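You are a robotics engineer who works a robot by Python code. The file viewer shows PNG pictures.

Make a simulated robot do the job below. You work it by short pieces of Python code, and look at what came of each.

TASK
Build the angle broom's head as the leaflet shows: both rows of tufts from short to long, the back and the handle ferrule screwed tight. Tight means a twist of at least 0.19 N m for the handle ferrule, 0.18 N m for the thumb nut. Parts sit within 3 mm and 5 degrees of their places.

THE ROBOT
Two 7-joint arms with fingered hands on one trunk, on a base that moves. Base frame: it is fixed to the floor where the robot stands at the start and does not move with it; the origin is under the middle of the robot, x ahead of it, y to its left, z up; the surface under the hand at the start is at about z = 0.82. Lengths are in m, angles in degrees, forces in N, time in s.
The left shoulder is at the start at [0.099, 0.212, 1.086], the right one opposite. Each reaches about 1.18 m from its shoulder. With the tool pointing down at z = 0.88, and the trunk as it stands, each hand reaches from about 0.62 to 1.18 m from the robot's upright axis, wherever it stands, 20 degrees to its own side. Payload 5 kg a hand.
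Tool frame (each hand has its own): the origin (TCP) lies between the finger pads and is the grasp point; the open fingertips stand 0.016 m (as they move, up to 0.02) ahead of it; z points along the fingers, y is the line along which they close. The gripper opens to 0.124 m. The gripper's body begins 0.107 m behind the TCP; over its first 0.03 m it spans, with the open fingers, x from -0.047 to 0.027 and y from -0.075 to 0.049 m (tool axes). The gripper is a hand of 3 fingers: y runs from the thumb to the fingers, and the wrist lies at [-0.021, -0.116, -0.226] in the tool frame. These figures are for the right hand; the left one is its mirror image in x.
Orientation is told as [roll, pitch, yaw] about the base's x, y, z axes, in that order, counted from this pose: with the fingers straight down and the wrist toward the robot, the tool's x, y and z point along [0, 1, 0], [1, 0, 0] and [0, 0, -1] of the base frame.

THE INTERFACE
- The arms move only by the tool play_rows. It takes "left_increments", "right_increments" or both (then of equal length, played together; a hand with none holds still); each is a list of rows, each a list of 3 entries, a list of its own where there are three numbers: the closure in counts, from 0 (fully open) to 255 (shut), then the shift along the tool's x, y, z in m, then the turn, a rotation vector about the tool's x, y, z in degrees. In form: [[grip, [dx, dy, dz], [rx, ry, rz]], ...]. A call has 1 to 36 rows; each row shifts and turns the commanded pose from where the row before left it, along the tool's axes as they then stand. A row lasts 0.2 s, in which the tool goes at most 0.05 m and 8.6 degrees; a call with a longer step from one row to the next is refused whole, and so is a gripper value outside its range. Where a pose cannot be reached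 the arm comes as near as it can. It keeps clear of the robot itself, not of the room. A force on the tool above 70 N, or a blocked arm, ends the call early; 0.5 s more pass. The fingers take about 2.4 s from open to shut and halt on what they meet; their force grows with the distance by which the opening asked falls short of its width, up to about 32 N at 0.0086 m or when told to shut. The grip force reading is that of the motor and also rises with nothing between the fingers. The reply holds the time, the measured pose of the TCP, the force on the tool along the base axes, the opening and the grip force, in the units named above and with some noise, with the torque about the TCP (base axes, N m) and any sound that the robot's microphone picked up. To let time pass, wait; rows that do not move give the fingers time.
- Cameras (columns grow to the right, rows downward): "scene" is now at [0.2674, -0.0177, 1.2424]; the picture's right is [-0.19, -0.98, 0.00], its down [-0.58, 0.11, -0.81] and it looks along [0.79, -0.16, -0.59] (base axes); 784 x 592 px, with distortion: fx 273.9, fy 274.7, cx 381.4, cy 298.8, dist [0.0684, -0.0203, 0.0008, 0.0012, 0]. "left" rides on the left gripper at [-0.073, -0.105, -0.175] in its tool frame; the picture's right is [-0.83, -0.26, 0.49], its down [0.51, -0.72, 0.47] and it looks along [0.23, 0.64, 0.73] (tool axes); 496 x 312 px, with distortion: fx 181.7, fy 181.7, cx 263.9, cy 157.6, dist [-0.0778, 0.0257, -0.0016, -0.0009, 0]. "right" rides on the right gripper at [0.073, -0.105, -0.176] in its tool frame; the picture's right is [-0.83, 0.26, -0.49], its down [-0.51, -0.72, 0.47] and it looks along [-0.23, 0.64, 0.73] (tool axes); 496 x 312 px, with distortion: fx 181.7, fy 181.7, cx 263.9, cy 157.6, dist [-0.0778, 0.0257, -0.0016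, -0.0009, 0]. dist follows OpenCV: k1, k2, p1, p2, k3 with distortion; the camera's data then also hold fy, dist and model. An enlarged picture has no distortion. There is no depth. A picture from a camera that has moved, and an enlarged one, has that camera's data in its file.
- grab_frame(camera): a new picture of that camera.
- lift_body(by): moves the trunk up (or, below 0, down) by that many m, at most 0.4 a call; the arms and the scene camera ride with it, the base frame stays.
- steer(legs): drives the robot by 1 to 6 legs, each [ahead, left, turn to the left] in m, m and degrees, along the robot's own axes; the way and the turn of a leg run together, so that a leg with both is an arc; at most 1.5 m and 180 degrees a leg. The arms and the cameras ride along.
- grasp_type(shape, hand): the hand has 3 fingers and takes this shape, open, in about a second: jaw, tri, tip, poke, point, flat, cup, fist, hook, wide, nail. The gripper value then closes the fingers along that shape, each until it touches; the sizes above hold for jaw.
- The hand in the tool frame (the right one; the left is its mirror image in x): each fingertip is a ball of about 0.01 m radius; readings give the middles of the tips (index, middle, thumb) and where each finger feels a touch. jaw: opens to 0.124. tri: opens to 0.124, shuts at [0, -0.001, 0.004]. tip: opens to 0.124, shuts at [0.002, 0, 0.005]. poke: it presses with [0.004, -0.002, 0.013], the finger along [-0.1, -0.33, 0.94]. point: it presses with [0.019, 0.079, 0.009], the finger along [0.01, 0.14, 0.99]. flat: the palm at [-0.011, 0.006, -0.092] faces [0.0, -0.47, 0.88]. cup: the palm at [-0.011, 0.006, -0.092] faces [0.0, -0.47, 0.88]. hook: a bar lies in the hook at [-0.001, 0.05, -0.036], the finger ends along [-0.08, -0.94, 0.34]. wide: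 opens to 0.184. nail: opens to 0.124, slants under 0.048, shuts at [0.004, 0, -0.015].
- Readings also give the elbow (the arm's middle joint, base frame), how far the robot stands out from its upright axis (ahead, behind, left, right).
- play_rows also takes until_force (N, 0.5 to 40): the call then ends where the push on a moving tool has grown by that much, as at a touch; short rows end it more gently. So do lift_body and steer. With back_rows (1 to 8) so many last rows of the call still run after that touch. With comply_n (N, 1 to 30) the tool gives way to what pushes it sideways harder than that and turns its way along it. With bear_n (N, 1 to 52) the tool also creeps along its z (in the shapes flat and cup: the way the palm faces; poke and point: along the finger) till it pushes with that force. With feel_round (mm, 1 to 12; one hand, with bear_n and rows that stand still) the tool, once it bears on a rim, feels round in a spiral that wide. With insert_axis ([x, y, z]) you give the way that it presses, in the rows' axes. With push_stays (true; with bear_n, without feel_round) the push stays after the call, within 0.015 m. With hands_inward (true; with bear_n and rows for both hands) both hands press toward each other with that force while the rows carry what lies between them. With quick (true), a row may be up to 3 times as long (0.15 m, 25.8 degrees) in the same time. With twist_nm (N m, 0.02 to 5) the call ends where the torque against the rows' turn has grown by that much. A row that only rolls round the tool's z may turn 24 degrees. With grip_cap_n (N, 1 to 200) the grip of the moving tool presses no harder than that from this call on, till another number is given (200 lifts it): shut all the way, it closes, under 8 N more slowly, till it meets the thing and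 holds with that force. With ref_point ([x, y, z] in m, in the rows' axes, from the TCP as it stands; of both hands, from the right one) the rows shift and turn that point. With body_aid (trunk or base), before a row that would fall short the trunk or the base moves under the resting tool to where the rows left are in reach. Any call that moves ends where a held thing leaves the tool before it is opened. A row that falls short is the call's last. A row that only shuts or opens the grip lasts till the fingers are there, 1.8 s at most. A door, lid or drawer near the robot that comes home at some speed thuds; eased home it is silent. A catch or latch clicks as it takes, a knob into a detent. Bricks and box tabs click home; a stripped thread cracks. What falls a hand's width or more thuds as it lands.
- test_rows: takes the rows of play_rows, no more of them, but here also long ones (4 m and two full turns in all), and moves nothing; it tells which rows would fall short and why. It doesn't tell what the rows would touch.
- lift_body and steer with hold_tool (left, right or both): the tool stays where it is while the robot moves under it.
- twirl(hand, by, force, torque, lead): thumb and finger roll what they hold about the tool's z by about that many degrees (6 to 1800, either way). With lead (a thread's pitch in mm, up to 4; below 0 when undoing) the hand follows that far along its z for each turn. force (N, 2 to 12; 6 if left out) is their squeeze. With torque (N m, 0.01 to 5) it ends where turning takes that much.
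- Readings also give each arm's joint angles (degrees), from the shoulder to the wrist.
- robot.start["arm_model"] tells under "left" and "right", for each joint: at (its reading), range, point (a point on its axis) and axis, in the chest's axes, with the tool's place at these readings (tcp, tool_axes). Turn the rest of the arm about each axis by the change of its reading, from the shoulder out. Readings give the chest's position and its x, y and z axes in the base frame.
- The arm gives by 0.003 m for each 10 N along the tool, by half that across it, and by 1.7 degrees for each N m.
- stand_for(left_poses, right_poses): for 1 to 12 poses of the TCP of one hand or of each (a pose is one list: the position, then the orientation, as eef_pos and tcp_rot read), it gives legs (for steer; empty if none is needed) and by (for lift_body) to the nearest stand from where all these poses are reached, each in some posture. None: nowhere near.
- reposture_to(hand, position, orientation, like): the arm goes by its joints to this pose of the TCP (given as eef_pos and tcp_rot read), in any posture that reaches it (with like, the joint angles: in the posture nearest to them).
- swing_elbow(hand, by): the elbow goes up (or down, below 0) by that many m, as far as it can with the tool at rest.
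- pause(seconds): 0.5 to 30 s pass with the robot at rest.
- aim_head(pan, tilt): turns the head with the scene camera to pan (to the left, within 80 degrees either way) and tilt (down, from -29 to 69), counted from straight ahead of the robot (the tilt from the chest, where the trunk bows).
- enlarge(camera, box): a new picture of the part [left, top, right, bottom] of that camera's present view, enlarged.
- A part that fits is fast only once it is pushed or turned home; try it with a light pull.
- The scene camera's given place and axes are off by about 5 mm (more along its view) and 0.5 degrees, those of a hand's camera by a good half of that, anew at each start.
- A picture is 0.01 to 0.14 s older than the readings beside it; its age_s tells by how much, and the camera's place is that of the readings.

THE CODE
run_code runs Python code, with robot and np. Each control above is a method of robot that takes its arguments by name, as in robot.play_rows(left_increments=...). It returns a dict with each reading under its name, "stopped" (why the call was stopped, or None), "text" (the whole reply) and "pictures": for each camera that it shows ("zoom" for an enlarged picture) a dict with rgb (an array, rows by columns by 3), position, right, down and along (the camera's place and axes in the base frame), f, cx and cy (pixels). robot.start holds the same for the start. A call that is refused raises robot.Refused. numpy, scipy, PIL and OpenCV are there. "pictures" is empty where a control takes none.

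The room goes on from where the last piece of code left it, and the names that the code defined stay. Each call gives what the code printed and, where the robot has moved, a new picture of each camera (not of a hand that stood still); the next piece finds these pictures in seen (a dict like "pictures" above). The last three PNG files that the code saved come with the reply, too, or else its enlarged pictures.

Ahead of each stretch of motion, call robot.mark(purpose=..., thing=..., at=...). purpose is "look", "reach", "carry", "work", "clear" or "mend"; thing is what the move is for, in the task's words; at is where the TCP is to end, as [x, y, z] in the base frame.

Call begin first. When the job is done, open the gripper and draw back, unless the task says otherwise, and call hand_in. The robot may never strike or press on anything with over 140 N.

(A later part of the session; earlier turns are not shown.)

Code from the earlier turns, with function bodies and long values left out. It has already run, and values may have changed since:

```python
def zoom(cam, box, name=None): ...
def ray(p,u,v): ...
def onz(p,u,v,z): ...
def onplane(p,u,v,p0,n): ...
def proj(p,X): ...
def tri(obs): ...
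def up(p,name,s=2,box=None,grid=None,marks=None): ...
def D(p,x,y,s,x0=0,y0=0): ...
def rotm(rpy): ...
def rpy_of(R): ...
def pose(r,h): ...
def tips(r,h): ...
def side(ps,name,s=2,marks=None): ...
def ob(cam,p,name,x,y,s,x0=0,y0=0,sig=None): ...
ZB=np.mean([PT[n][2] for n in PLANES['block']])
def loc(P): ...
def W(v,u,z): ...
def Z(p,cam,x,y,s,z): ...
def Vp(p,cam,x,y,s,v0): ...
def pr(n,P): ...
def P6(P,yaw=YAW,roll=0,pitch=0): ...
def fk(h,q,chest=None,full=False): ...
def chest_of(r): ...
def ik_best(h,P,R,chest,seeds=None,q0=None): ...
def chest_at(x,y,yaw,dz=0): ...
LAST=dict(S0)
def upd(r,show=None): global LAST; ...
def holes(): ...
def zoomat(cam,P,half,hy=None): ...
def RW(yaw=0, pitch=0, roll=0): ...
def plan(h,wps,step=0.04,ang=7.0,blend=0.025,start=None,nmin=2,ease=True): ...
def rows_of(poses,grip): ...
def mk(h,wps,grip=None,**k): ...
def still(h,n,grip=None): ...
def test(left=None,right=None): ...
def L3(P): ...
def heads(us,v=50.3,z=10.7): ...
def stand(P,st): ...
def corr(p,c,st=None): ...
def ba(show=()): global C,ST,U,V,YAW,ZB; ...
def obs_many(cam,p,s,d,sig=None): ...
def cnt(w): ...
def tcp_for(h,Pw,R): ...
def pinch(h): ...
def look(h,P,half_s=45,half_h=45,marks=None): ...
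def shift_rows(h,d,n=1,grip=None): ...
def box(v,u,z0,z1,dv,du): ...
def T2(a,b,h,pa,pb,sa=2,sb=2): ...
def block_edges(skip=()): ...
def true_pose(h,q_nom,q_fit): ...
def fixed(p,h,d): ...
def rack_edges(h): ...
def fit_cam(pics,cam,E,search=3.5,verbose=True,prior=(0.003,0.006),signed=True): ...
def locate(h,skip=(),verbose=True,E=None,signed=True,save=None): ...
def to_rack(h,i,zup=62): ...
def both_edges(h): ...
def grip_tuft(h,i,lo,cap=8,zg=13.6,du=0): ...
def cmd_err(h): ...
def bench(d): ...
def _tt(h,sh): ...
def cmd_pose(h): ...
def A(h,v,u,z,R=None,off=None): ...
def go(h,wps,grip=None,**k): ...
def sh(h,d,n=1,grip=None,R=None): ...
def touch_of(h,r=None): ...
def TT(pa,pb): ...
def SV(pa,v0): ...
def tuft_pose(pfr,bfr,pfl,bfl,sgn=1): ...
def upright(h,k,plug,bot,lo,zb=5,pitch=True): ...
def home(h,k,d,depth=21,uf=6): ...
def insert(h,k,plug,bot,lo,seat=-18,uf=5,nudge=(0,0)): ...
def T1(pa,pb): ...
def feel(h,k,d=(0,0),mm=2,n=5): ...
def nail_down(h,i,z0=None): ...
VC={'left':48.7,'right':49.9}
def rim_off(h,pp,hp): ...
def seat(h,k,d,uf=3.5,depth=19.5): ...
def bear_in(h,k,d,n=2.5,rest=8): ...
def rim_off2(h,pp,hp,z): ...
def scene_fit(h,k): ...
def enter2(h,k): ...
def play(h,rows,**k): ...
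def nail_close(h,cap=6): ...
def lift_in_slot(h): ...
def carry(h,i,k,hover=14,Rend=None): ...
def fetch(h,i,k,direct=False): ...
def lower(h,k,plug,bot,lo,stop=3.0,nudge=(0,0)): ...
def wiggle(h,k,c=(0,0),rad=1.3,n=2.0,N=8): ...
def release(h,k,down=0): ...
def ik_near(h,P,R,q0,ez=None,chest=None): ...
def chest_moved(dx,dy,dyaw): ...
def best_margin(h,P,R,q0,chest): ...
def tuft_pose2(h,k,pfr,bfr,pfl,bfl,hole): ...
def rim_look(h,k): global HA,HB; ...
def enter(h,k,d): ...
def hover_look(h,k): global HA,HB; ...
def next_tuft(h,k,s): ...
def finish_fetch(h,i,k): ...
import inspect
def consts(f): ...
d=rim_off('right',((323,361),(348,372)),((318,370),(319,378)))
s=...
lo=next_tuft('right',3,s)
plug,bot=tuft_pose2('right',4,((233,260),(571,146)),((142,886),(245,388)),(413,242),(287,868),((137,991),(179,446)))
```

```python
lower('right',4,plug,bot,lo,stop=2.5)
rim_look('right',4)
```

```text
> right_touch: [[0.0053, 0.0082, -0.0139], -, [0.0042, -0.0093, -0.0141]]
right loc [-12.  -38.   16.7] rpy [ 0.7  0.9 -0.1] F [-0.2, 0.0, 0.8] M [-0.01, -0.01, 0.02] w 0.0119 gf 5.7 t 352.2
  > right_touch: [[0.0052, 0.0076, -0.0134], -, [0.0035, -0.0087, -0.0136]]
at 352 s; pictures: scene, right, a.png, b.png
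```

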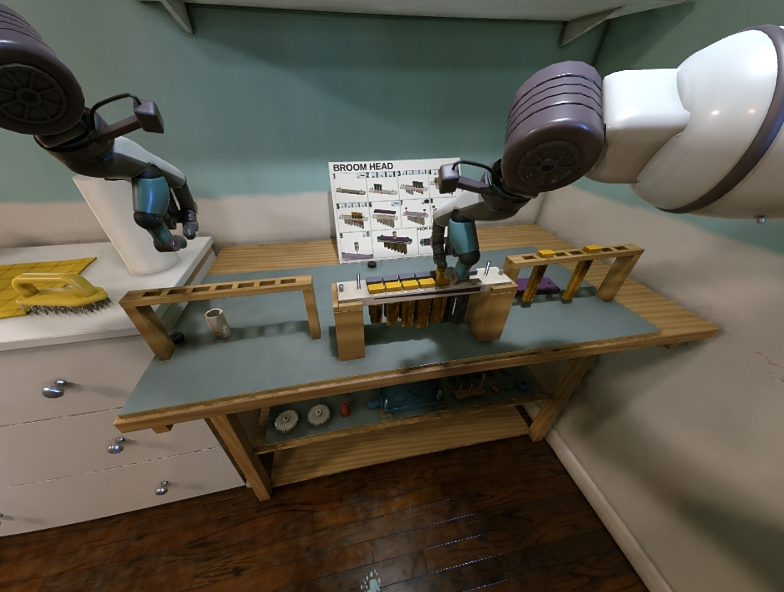

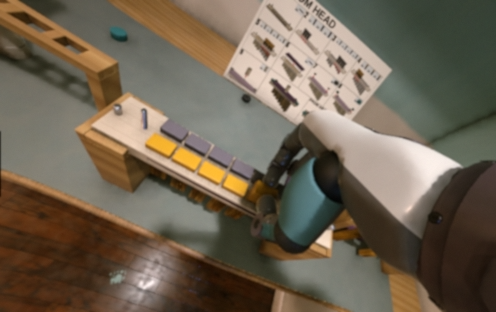

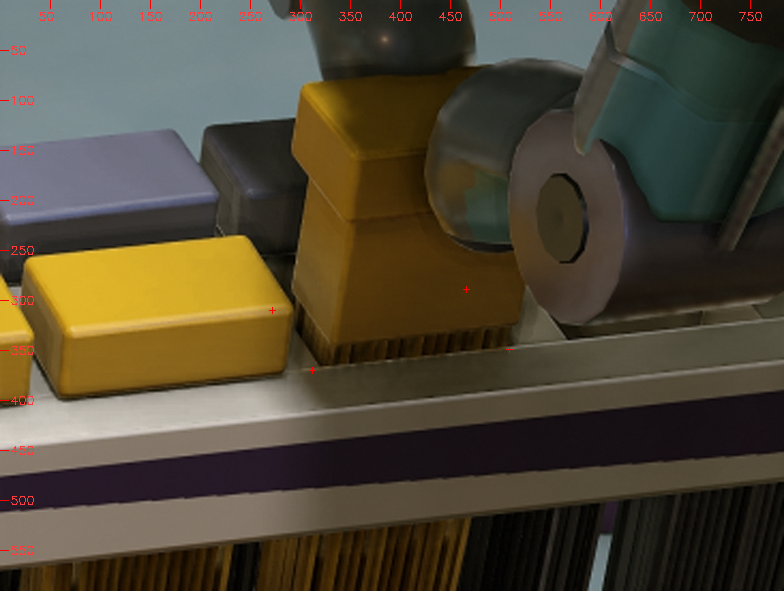

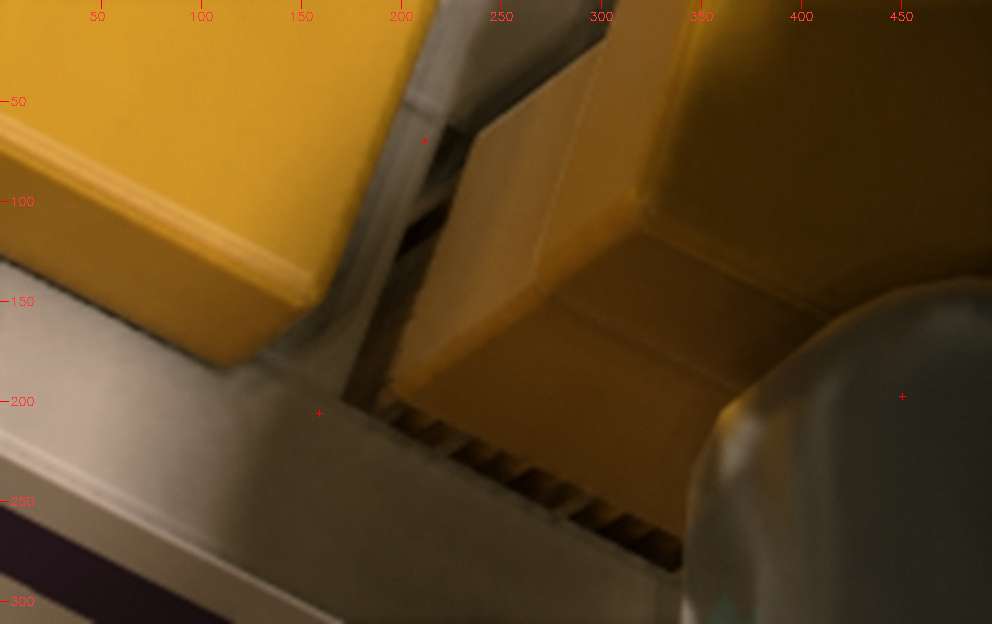

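```python
d=rim_off('right',((335,346),(392,395)),((320,366),(342,400)))
print(d)
if abs(d[0])<2.2 and abs(d[1])<2.2:
    s=enter('right',4,d); print(s)
```

```text
plug offset [-0.6 -0.8  2.8] 1.0 0.6
[-0.65 -0.8   2.8 ]
cmd-meas [ 0.1 -0.3 -0.7]
right loc [-12.8 -37.3  14.2] rpy [ 0.7  0.8 -0.1] F [-0.1, 0.2, 2.2] M [-0.01, 0.0, 0.01] w 0.0121 gf 6.2 t 354.0
  > right_mean force: [-0.01, 0.03, 1.99]
  > right_touch: [[0.0042, 0.0076, -0.012], -, [0.0036, -0.0084, -0.0152]]
plug in by -0.3
right loc [-12.1 -37.1   8.9] rpy [ 0.7  0.9 -0.1] F [-0.9, 0.4, 0.1] M [0.0, -0.01, 0.02] w 0.0118 gf 6.3 t 356.6
  > right_mean force: [-0.64, 0.33, 0.27]
  > right_touch: [[0.0049, 0.0082, -0.0125], -, [0.0041, -0.0096, -0.0135]]
sank 5.3
5.000000000000028
at 357 s; pictures: scene, right
```

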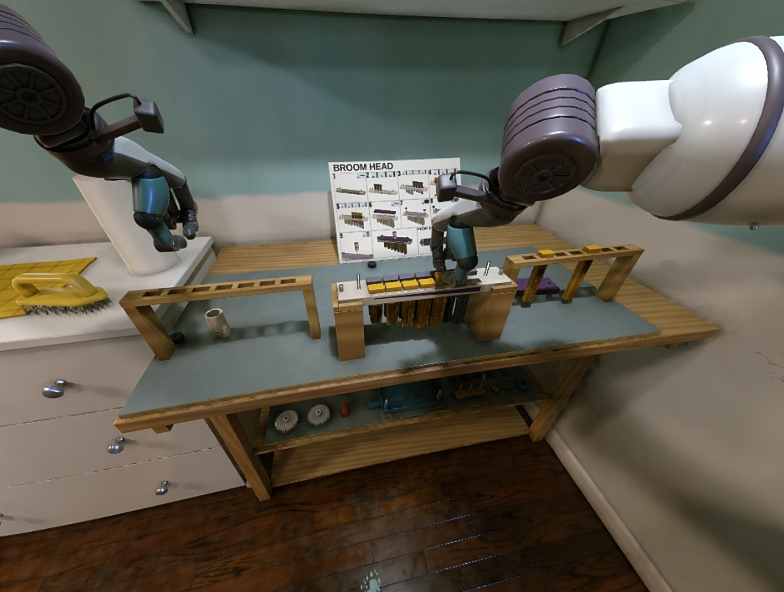

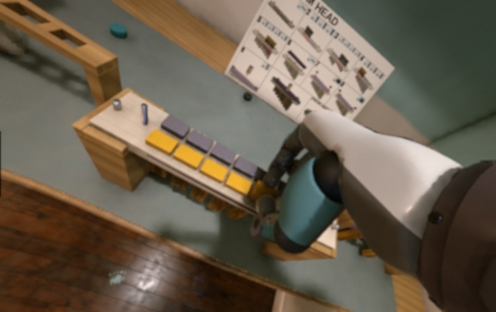

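```python
lo=next_tuft('right',4,s)
```

```text
> right_mean force: [-0.46, -0.03, 0.97]
  > right_touch: [[0.0109, 0.0162, -0.0049], -, -]
right loc [  45.5 -290.5   -3.4] rpy [ 0.1 -0.1  0.3] F [-0.2, 0.2, 0.3] M [0.02, -0.05, 0.0] w 0.0217 gf 0.1 t 363.3
STOPPED: stopped in row 8 (right hand): the force on the tool changed by as much as was asked; the commanded pose now lies on the row's line, as far along as the tool got
  > right_touch: [[0.0102, 0.0152, -0.0052], -, -]
right loc [  46.7 -290.3   -3.3] rpy [ 0.  -0.1  0.1] F [1.1, -0.2, 2.4] M [0.04, 0.0, 0.0] w 0.0136 gf 6.3 t 365.1
  > right_mean force: [0.74, -0.33, 3.73]
  > right_touch: [[0.0057, 0.0092, -0.0115], -, [0.0037, -0.0082, -0.0161]]
right loc [  47.1 -289.8   24.9] rpy [0.  0.  0.2] F [-0.6, 0.7, -0.8] M [-0.03, -0.04, 0.0] w 0.0132 gf 5.8 t 366.5
  > right_touch: [[0.0051, 0.0073, -0.0143], -, [0.0024, -0.0081, -0.0144]]
[[0.0052, 0.0165, -0.0146], [-0.0123, -0.0031, -0.071], [0.0024, -0.0173, -0.0165]]
right loc [-11.  -68.6 126.7] rpy [-0.1 -0.1  0.2] F [-0.1, 0.8, -1.1] M [0.0, -0.03, 0.01] w 0.012 gf 5.6 t 370.6
  > right_touch: [[0.0051, 0.0081, -0.0137], -, [0.0026, -0.0097, -0.0151]]
at 371 s; pictures: scene, right, a.png, b.png
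```

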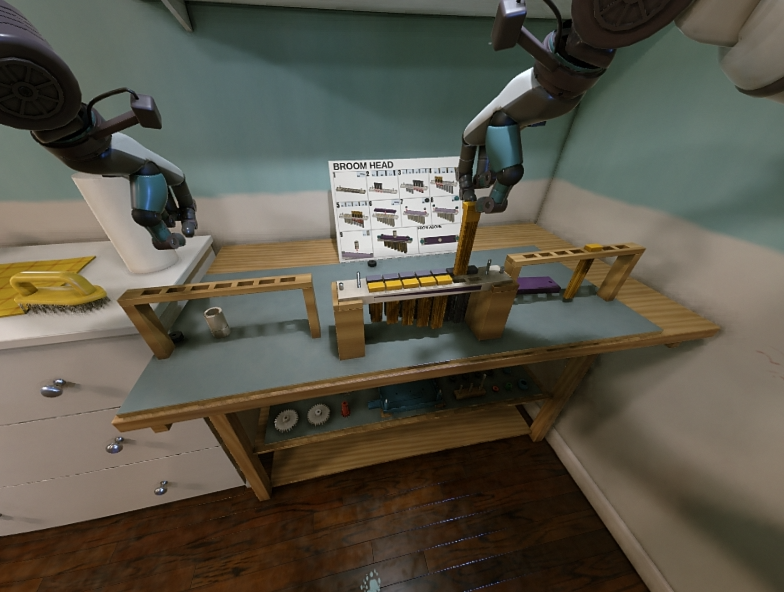

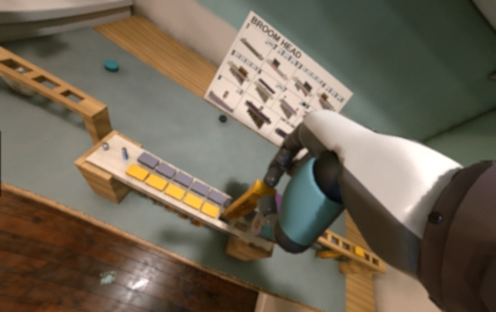

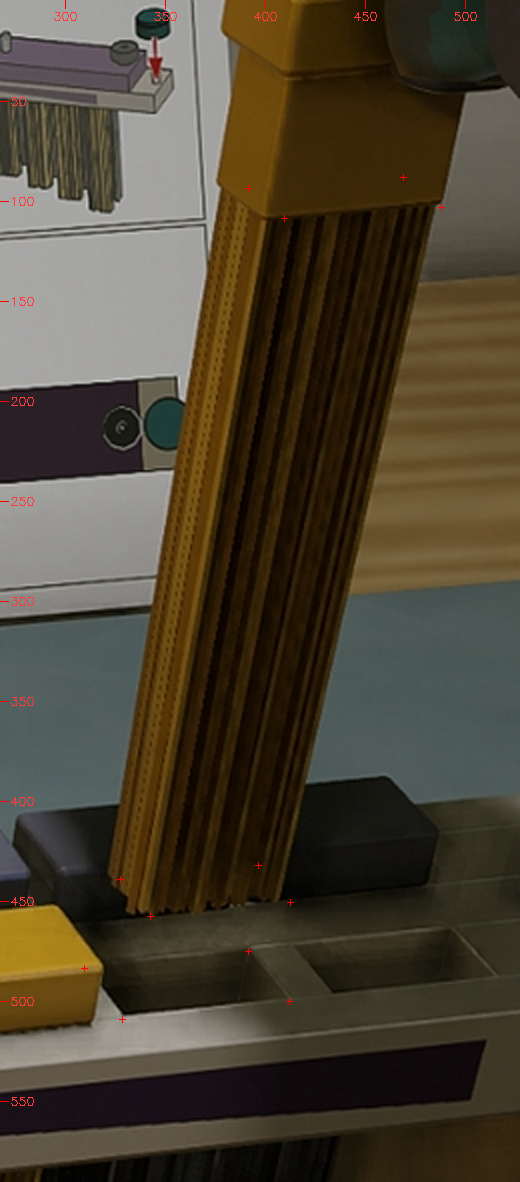

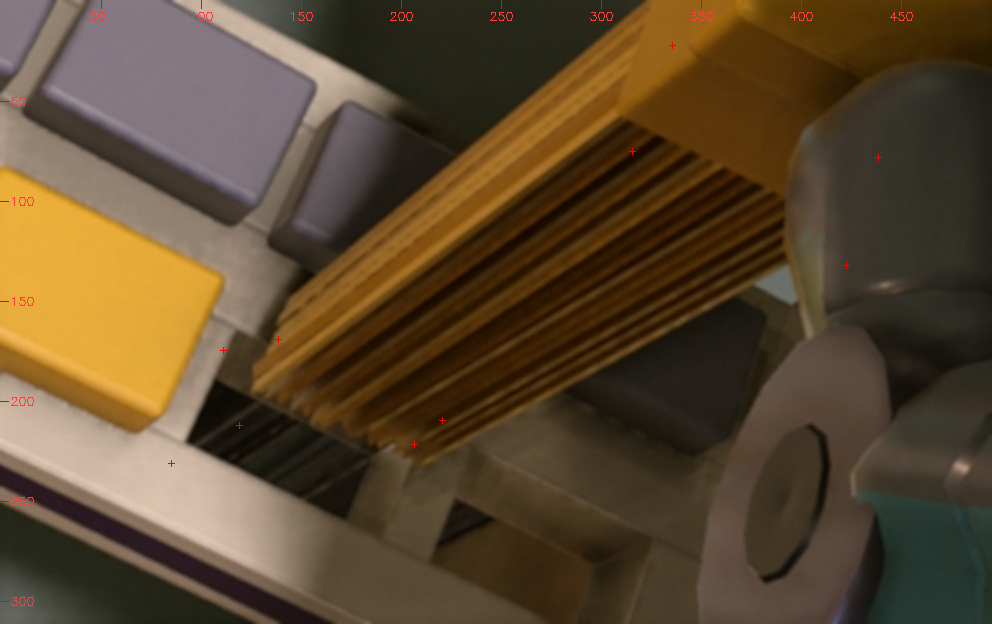

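```python
plug,bot=tuft_pose2('right',5,((262,217),(621,114)),((136,912),(253,391)),(441,202),(279,897),((125,1015),(186,443)))
print(plug,bot)
```

```text
hole corner off [ 2.6 -1.3 -1.1] 1.0
plug [ -8.7  -62.25 112.35] bot [ -8.2 -62.9  13.2] err 0.4 0.0 roll -0.4 pitch 0.3 w 23.5 21.0
[-11.35 -61.   113.45] [-10.85 -61.65  14.3 ]
at 371 s; pictures: none, as the robot has not moved
```

```python
lower('right',5,plug,bot,lo,stop=2.5)
rim_look('right',5)
```

```text
> right_touch: [[0.004, 0.0077, -0.0136], -, [0.0035, -0.0095, -0.015]]
right loc [-12.3 -67.8  16. ] rpy [0.3 0.1 0.3] F [0.2, -1.0, 0.4] M [-0.01, 0.01, -0.02] w 0.0119 gf 6.1 t 374.4
  > right_touch: [[0.0053, 0.0075, -0.0139], -, [0.0031, -0.0087, -0.0152]]
at 374 s; pictures: scene, right, a.png, b.png
```

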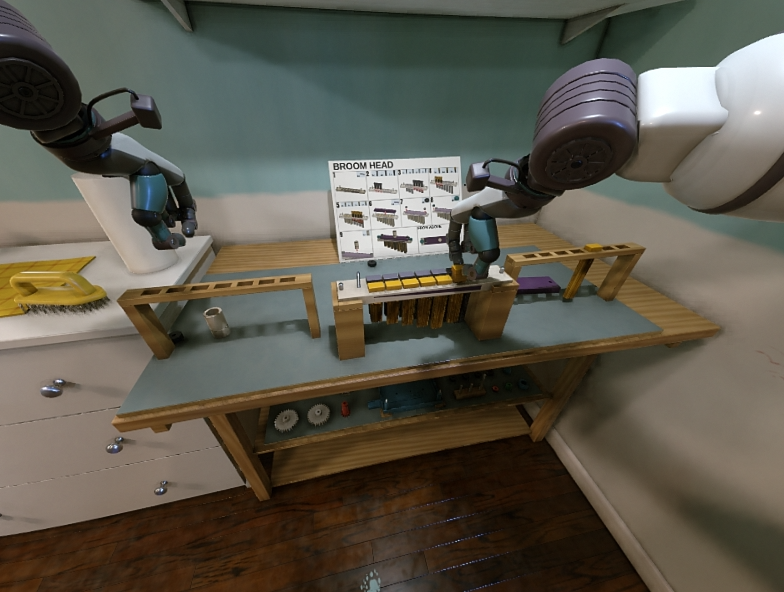

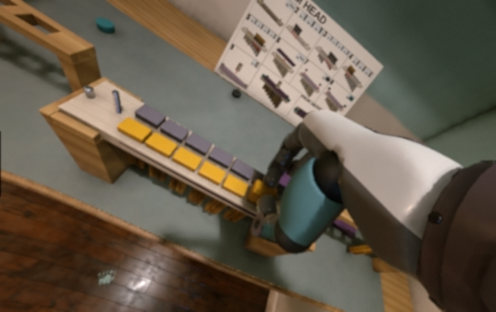

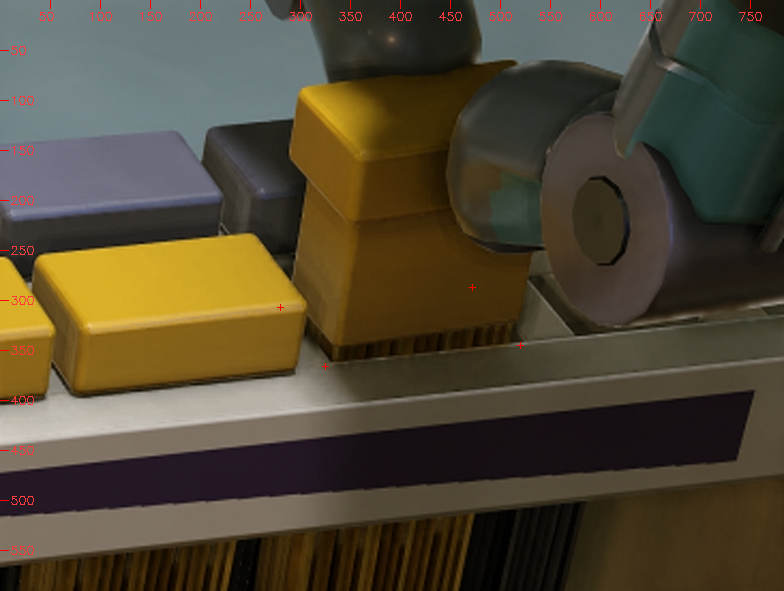

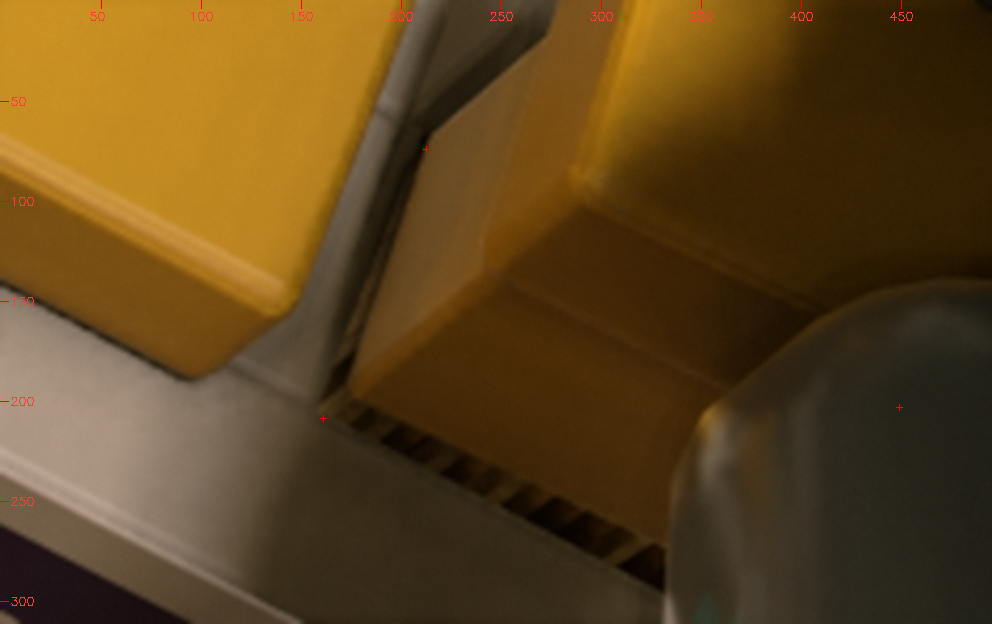

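```python
d=rim_off('right',((337,347),(352,395)),((330,364),(317,410)))
print(d)
if abs(d[0])<2.2 and abs(d[1])<2.2:
    s=enter('right',5,d); print(s)
```

```text
plug offset [-0.2 -0.1  2.1] 1.0 1.0
[-0.25 -0.1   2.1 ]
cmd-meas [-0.2 -2.1  0.2]
right loc [-14.  -69.1  14.3] rpy [0.3 0.1 0.3] F [0.2, -0.9, 2.9] M [0.01, -0.02, 0.02] w 0.012 gf 6.4 t 376.2
  > right_mean force: [-0.34, -0.7, 1.7]
  > right_touch: [[0.0049, 0.0076, -0.0134], -, [0.0026, -0.0091, -0.015]]
plug in by -0.4
right loc [-12.7 -69.   11.5] rpy [0.3 0.1 0.3] F [0.3, -0.1, 0.0] M [-0.01, 0.0, 0.0] w 0.0119 gf 6.1 t 378.8
  > right_mean force: [-0.24, -0.28, -0.08]
  > right_touch: [[0.0066, 0.0075, -0.0136], -, [0.0027, -0.0095, -0.0148]]
sank 2.8
right loc [-13.  -68.4   6.1] rpy [0.3 0.  0.3] F [0.2, 0.1, 2.3] M [0.01, -0.08, 0.03] w 0.012 gf 6.1 t 381.3
  > right_mean force: [-0.46, -0.36, 1.51]
  > right_touch: [[0.0057, 0.0109, -0.0116], -, [0.003, -0.0095, -0.0145]]
sank 5.4
7.799999999999911
at 381 s; pictures: scene, right
```

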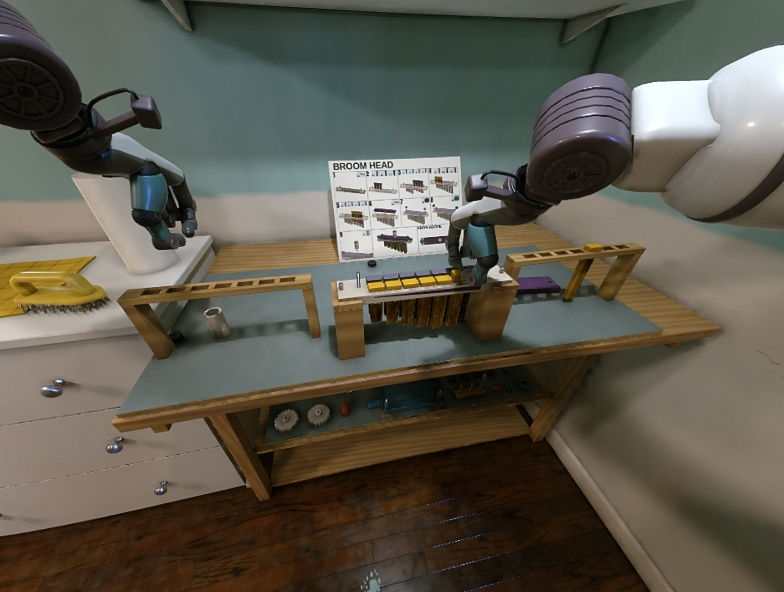

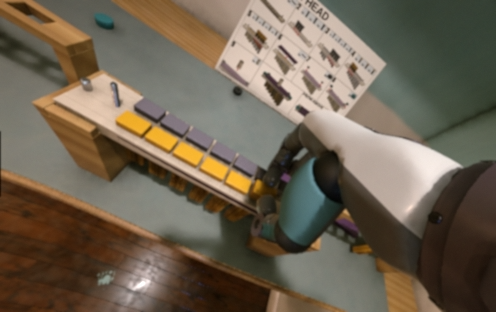

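```python
lo=next_tuft('right',5,s)
```

```text
> right_mean force: [-0.35, -0.14, 1.96]
  > right_touch: [[0.0099, 0.0167, -0.0039], -, -]
right loc [  48.5 -396.4   -3. ] rpy [ 0.  -0.1 -0.2] F [0.8, 0.0, 2.0] M [-0.02, -0.06, -0.06] w 0.0211 gf 0.1 t 388.0
STOPPED: stopped in row 8 (right hand): the force on the tool changed by as much as was asked; the commanded pose now lies on the row's line, as far along as the tool got
  > right_touch: [[0.0104, 0.0146, -0.0046], -, -]
right loc [  48.9 -396.5   -3.8] rpy [ 0.  -0.1 -0.3] F [0.4, -1.1, 3.1] M [0.03, -0.02, 0.01] w 0.0128 gf 6.3 t 389.5
  > right_mean force: [0.31, -0.58, 1.85]
  > right_touch: [[0.006, 0.0081, -0.0112], -, [0.0031, -0.0092, -0.0142]]
right loc [  48.6 -397.7   26.7] rpy [ 0.   0.  -0.2] F [-0.8, -0.2, -0.6] M [-0.03, -0.01, -0.01] w 0.0119 gf 5.9 t 391.0
  > right_touch: [[0.0053, 0.0083, -0.0131], -, [0.0024, -0.0083, -0.0149]]
[[0.0062, 0.0154, -0.0147], [-0.0116, -0.0033, -0.0716], [0.0029, -0.0171, -0.017]]
right loc [-14.1 -99.8 136.3] rpy [ 0.   0.  -0.2] F [-0.2, -0.5, 0.1] M [0.04, -0.01, -0.02] w 0.0119 gf 5.8 t 395.9
  > right_touch: [[0.0051, 0.0075, -0.0135], -, [0.0026, -0.0089, -0.0144]]
at 396 s; pictures: scene, right, a.png, b.png
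```

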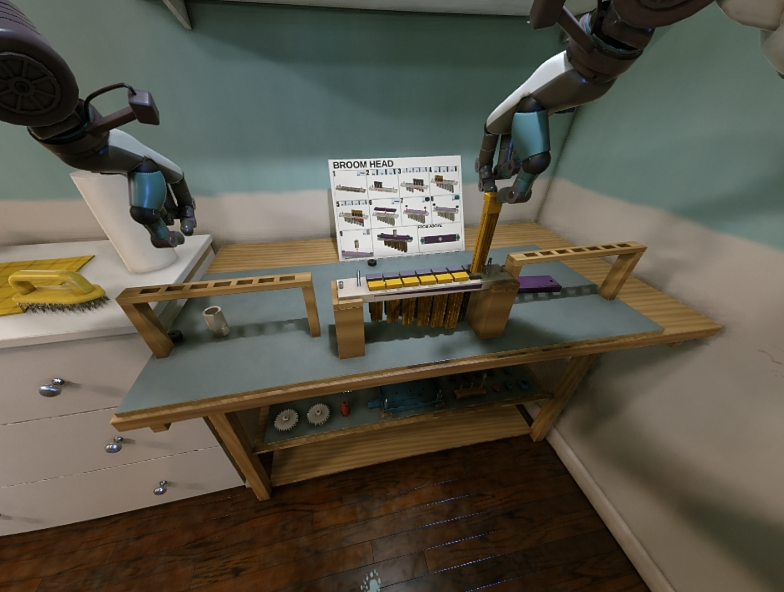

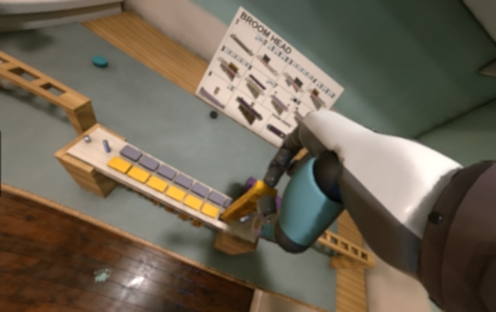

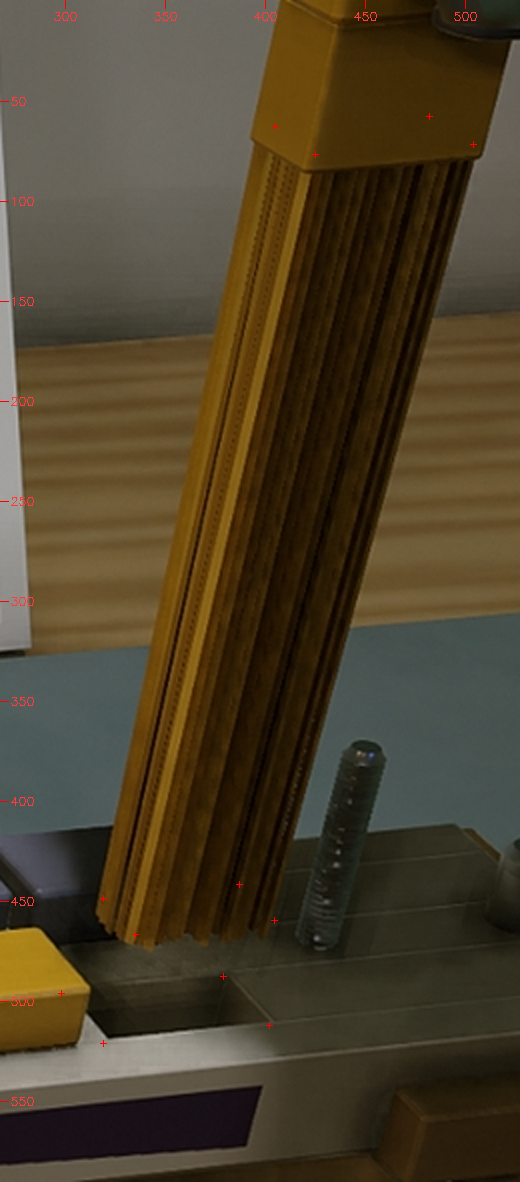

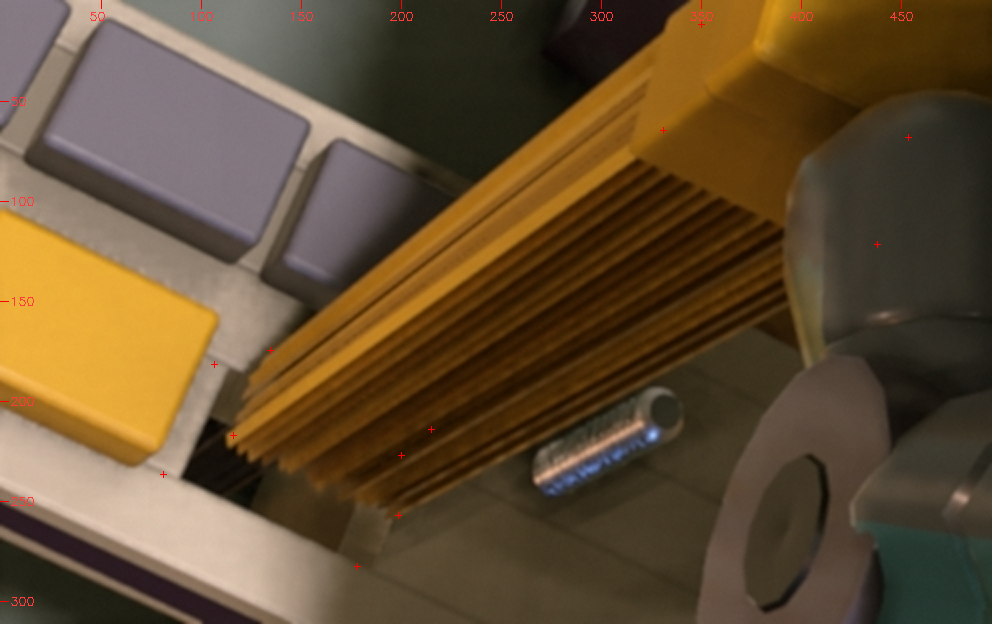

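```python
plug,bot=tuft_pose2('right',6,((305,171),(634,154)),((129,945),(227,444)),(481,156),(267,936),((109,1038),(180,478)))
print(plug,bot)
```

```text
hole corner off [ 0.6 -1.5  0.2] 0.8
plug [-13.5  -92.75 122.15] bot [-13.1  -93.    14.25] err 1.0 0.8 roll -0.1 pitch 0.2 w 22.1 20.0
[-14.05 -91.25 121.95] [-13.65 -91.5   14.05]
at 396 s; pictures: none, as the robot has not moved
```

```python
lower('right',6,plug,bot,lo,stop=2.5)
rim_look('right',6)
```

```text
> right_touch: [[0.0056, 0.0082, -0.0136], -, [0.003, -0.0092, -0.015]]
right loc [ -13.9 -102.6   16. ] rpy [ 0.  -0.1 -0.2] F [0.2, -0.2, -0.3] M [-0.02, 0.02, -0.01] w 0.0122 gf 5.8 t 399.9
  > right_touch: [[0.0065, 0.008, -0.0149], -, [0.0041, -0.0088, -0.0141]]
at 400 s; pictures: scene, right, a.png, b.png
```

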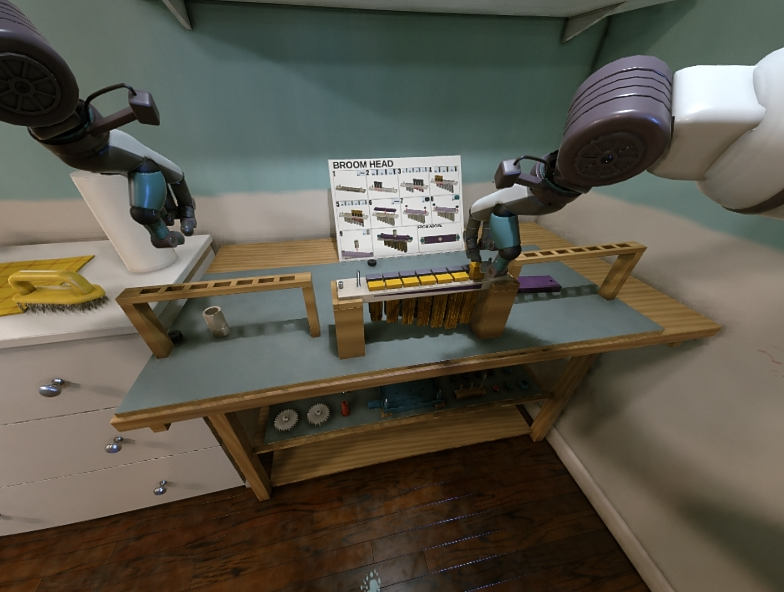

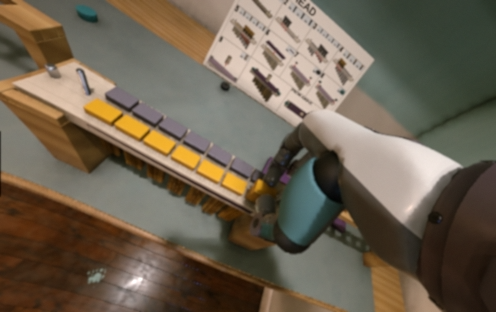

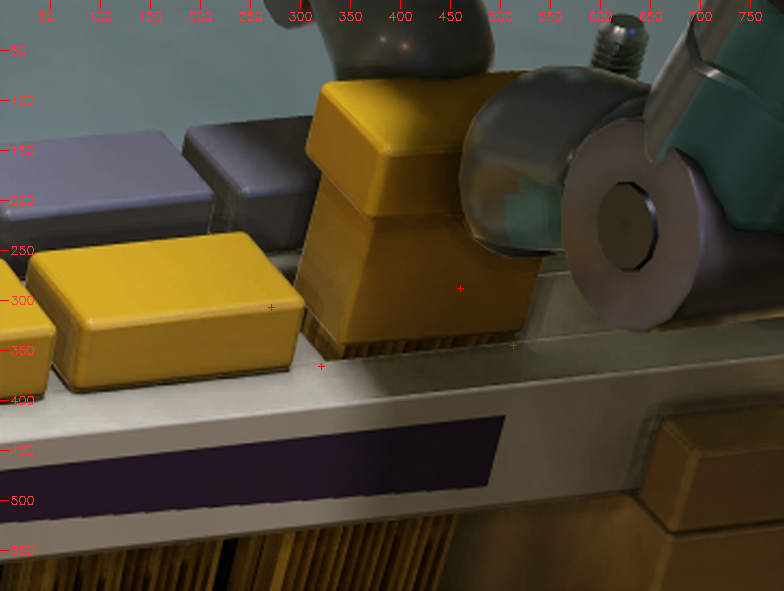

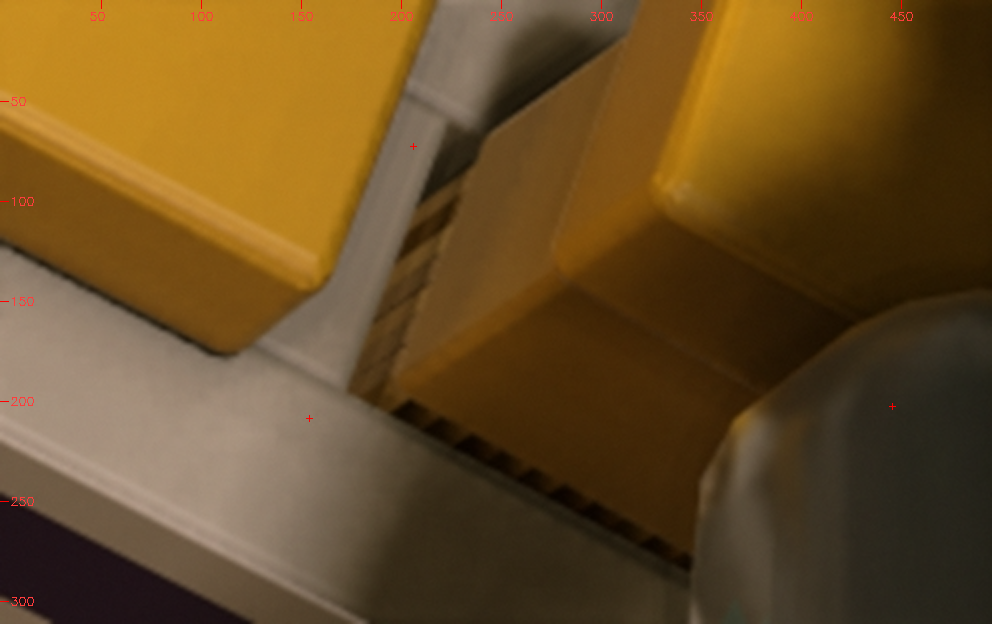

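```python
d=rim_off('right',((343,345),(397,392)),((327,361),(346,392)))
print(d)
if abs(d[0])<2.2 and abs(d[1])<2.2:
    s=enter('right',6,d); print(s)
```

```text
plug offset [-0.4 -1.   2.1] 0.8 0.6
[-0.45 -1.    2.1 ]
cmd-meas [0.6 0.5 0.5]
right loc [ -12.9 -101.6   14.1] rpy [ 0.  -0.1 -0.2] F [0.3, 0.5, 1.9] M [-0.02, -0.01, 0.0] w 0.0127 gf 6.1 t 401.6
  > right_mean force: [-0.19, 0.39, 1.97]
  > right_touch: [[0.0057, 0.0088, -0.0151], -, [0.0043, -0.0087, -0.0156]]
plug in by -0.2
right loc [ -13.2 -101.4    7.6] rpy [ 0.   0.  -0.2] F [-0.7, -0.1, 0.5] M [0.03, -0.01, 0.0] w 0.0116 gf 5.7 t 404.1
  > right_mean force: [-0.52, 0.72, -0.4]
  > right_touch: [[0.0038, 0.0086, -0.0116], -, [0.0031, -0.0086, -0.0139]]
sank 6.5
6.299999999999965
at 404 s; pictures: scene, right
```

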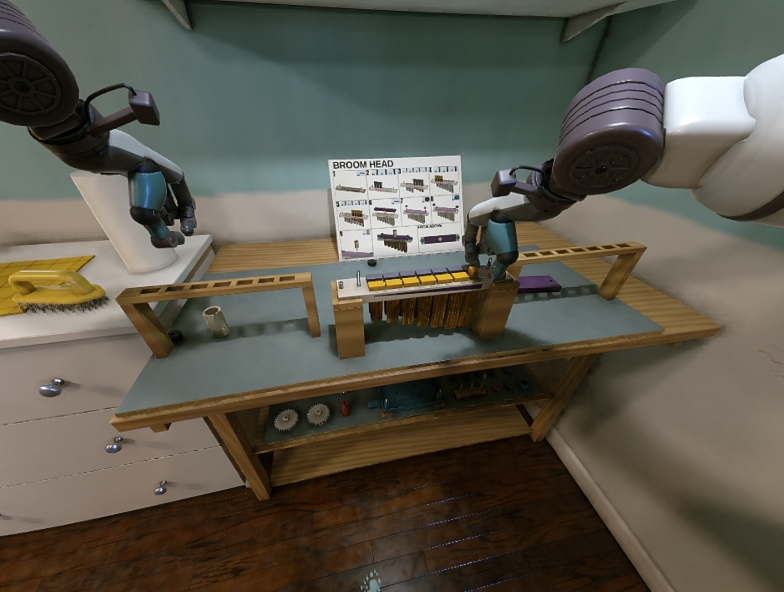

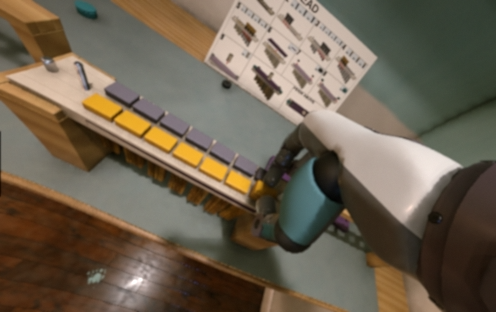

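```python
release('right',6,0.2)
print(LAST.keys())
q=LAST['right_joints'] if 'right_joints' in LAST else None
print(q)
for k in LAST:
    if 'elbow' in k or 'joint' in k or 'chest' in k: print(k,LAST[k])
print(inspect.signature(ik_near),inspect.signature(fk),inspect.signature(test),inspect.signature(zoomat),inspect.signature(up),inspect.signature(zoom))
p=zoomat('scene',W(128,-300,-125),110)
up(p,'a.png',1)
p2=zoom('scene',[325,150,470,265]); up(p2,'b.png',1)
```

```text
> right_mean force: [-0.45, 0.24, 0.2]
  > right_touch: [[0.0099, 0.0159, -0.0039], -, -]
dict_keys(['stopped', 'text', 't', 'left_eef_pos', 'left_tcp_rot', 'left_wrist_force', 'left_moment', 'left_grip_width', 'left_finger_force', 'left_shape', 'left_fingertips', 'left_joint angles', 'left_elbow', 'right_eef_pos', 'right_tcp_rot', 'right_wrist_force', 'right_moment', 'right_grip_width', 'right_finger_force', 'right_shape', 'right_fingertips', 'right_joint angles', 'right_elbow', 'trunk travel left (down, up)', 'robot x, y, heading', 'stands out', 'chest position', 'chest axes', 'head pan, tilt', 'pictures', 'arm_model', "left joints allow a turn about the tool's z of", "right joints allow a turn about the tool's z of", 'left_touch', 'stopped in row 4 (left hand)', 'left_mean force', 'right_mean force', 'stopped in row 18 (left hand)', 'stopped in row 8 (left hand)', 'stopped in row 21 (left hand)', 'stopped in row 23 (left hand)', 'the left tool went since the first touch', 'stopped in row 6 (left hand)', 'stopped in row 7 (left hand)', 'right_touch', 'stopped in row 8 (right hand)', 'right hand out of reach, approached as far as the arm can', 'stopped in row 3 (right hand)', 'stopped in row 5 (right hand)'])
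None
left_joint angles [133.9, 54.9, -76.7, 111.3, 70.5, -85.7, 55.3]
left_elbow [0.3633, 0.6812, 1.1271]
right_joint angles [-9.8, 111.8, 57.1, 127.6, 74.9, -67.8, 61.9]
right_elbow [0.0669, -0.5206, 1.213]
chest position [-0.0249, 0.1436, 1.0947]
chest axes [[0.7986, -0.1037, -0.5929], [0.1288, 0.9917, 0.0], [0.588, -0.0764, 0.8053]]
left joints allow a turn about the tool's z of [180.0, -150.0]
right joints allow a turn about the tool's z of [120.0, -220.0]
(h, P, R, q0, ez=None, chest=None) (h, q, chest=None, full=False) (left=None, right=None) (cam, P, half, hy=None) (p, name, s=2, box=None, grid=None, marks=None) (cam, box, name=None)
at 405 s; pictures: scene, right, a.png, b.png
```

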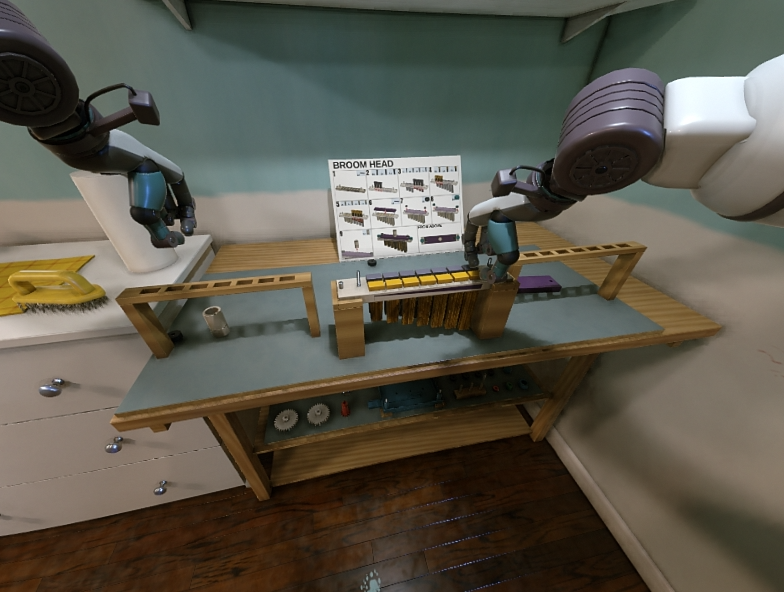

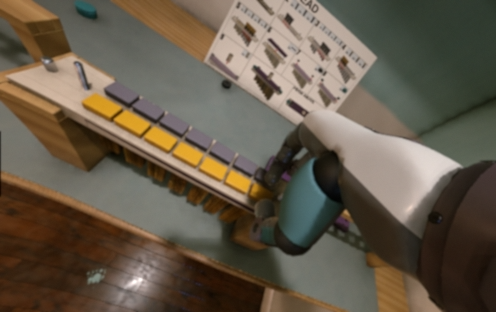

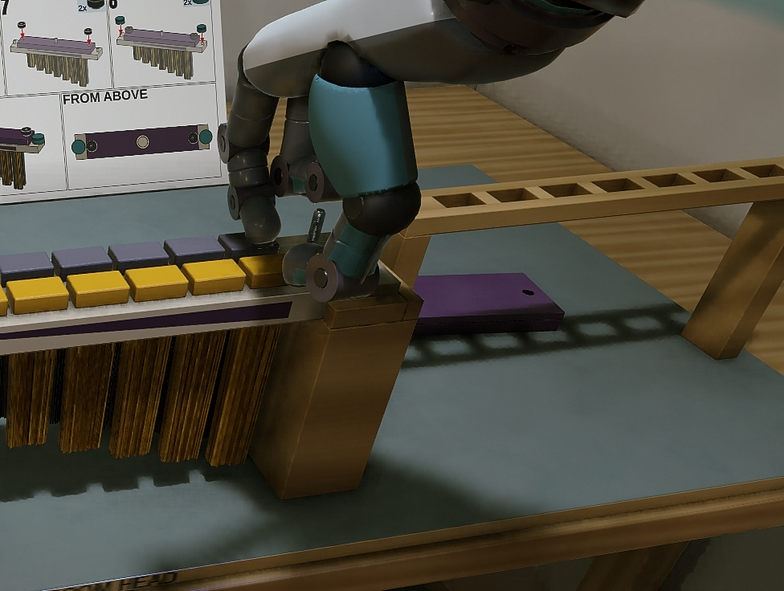

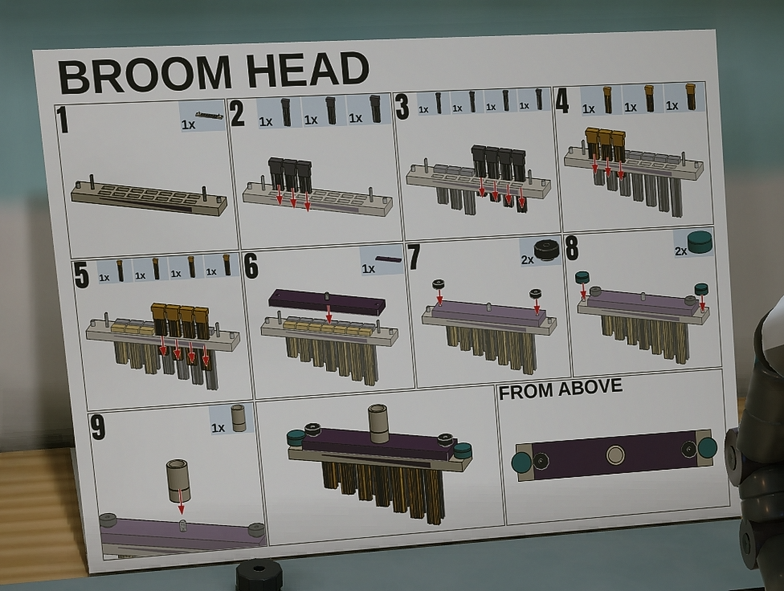

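```python
p1=zoom('scene',[368,195,462,228]); up(p1,'a.png',1)
p2=zoom('scene',[338,222,466,262]); up(p2,'b.png',1)
PB=zoomat('scene',W(115,-370,-125),55); up(PB,'c.png',1,grid=50)
```

```text
at 405 s; pictures: a.png, b.png, c.png
```

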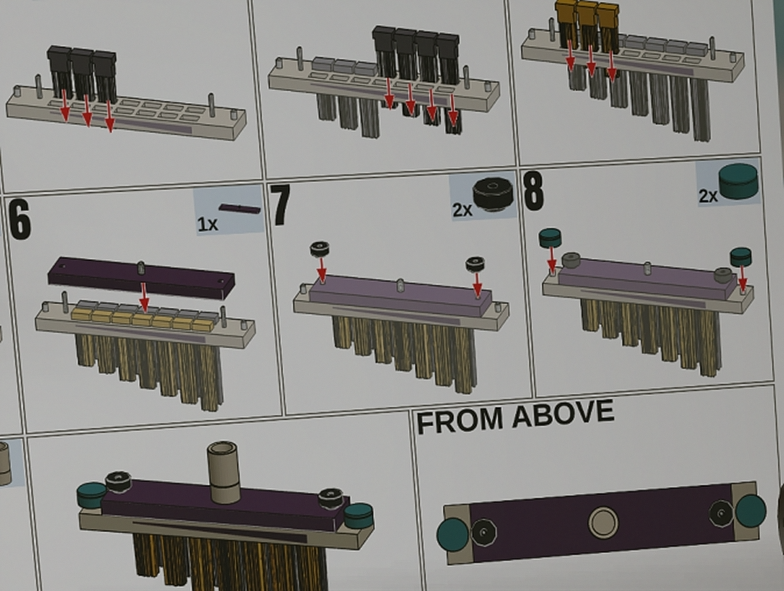

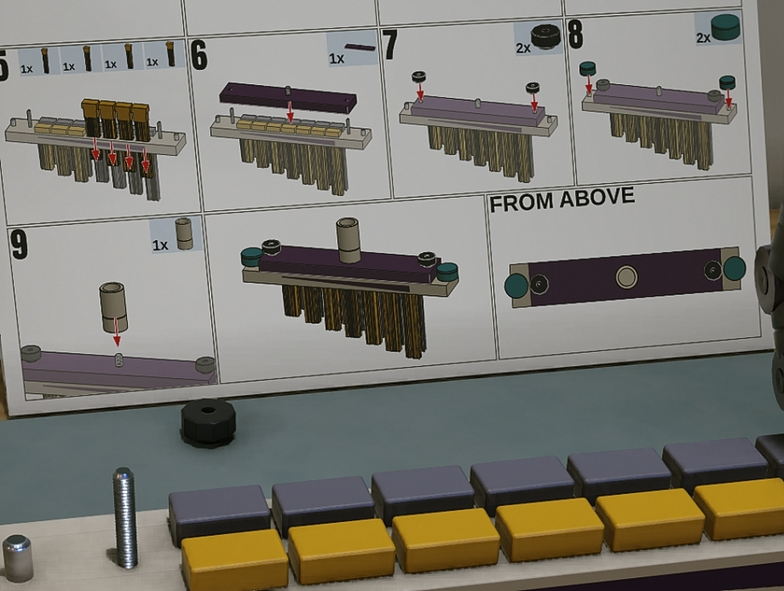

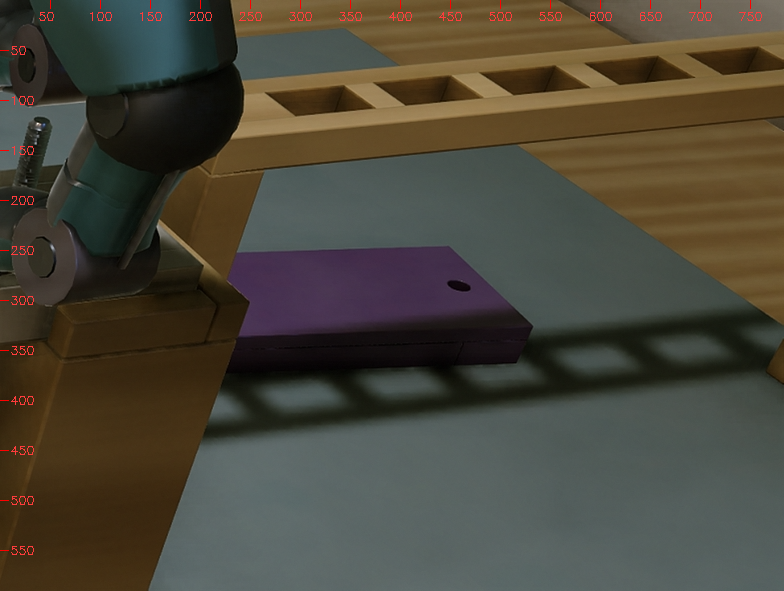

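```python
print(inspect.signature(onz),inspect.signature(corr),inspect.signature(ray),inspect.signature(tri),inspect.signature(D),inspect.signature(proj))
pc=corr(PB,'scene')
def lz(p,x,y,z): return np.round(loc(onz(p,x,y,ZB+z/1000.)),1)
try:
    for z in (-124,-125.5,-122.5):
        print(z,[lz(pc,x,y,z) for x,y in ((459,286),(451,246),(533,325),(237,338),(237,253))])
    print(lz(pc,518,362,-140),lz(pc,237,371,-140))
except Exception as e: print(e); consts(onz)
```

```text
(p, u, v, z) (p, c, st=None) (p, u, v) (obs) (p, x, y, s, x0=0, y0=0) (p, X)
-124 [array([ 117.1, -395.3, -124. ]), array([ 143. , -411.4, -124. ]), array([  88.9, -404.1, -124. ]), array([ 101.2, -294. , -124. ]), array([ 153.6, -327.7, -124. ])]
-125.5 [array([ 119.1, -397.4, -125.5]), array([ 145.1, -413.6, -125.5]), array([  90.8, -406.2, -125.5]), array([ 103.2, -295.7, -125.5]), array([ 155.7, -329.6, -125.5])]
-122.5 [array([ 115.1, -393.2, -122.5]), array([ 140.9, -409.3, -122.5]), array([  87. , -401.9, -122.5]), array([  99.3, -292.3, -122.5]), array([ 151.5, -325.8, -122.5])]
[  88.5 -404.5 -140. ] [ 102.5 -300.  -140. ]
at 405 s; pictures: none, as the robot has not moved
```

```python
h='right'
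Rg=RW(-7.2,0,0)
P0,R0=cmd_pose(h)[:2]
Ph=W(162,-277,32)
poses=plan(h,[(P0+np.array([0,0,0.05]),None),(W(100,-215,58),Rg),(Ph,Rg)],start=(P0,R0),step=0.035,blend=0.025)
rows=rows_of(poses,cnt(21))
print(len(rows))
print(test(right=rows))
# full test down to the grasp
poses2=plan(h,[(P0+np.array([0,0,0.05]),None),(W(100,-215,58),Rg),(Ph,Rg),(W(149,-276,-123),Rg),(W(155,-276,70),Rg),(W(0,0,70),RW(0,0,0)),(W(0,0,16),RW(0,0,0))],start=(P0,R0),step=0.05,blend=0.005)
print(len(poses2))
print(test(right=rows_of(poses2,0)[:36]))
```

```text
10
every row is in reach
right fingertips at the last pose, as now bent (base frame): [[0.682, -0.411, 1.017], [0.655, -0.422, 1.074], [0.641, -0.402, 1.019]]
23
every row is in reach
right fingertips at the last pose, as now bent (base frame): [[0.558, -0.116, 1.0], [0.531, -0.126, 1.057], [0.517, -0.106, 1.002]]
at 405 s; pictures: scene
```

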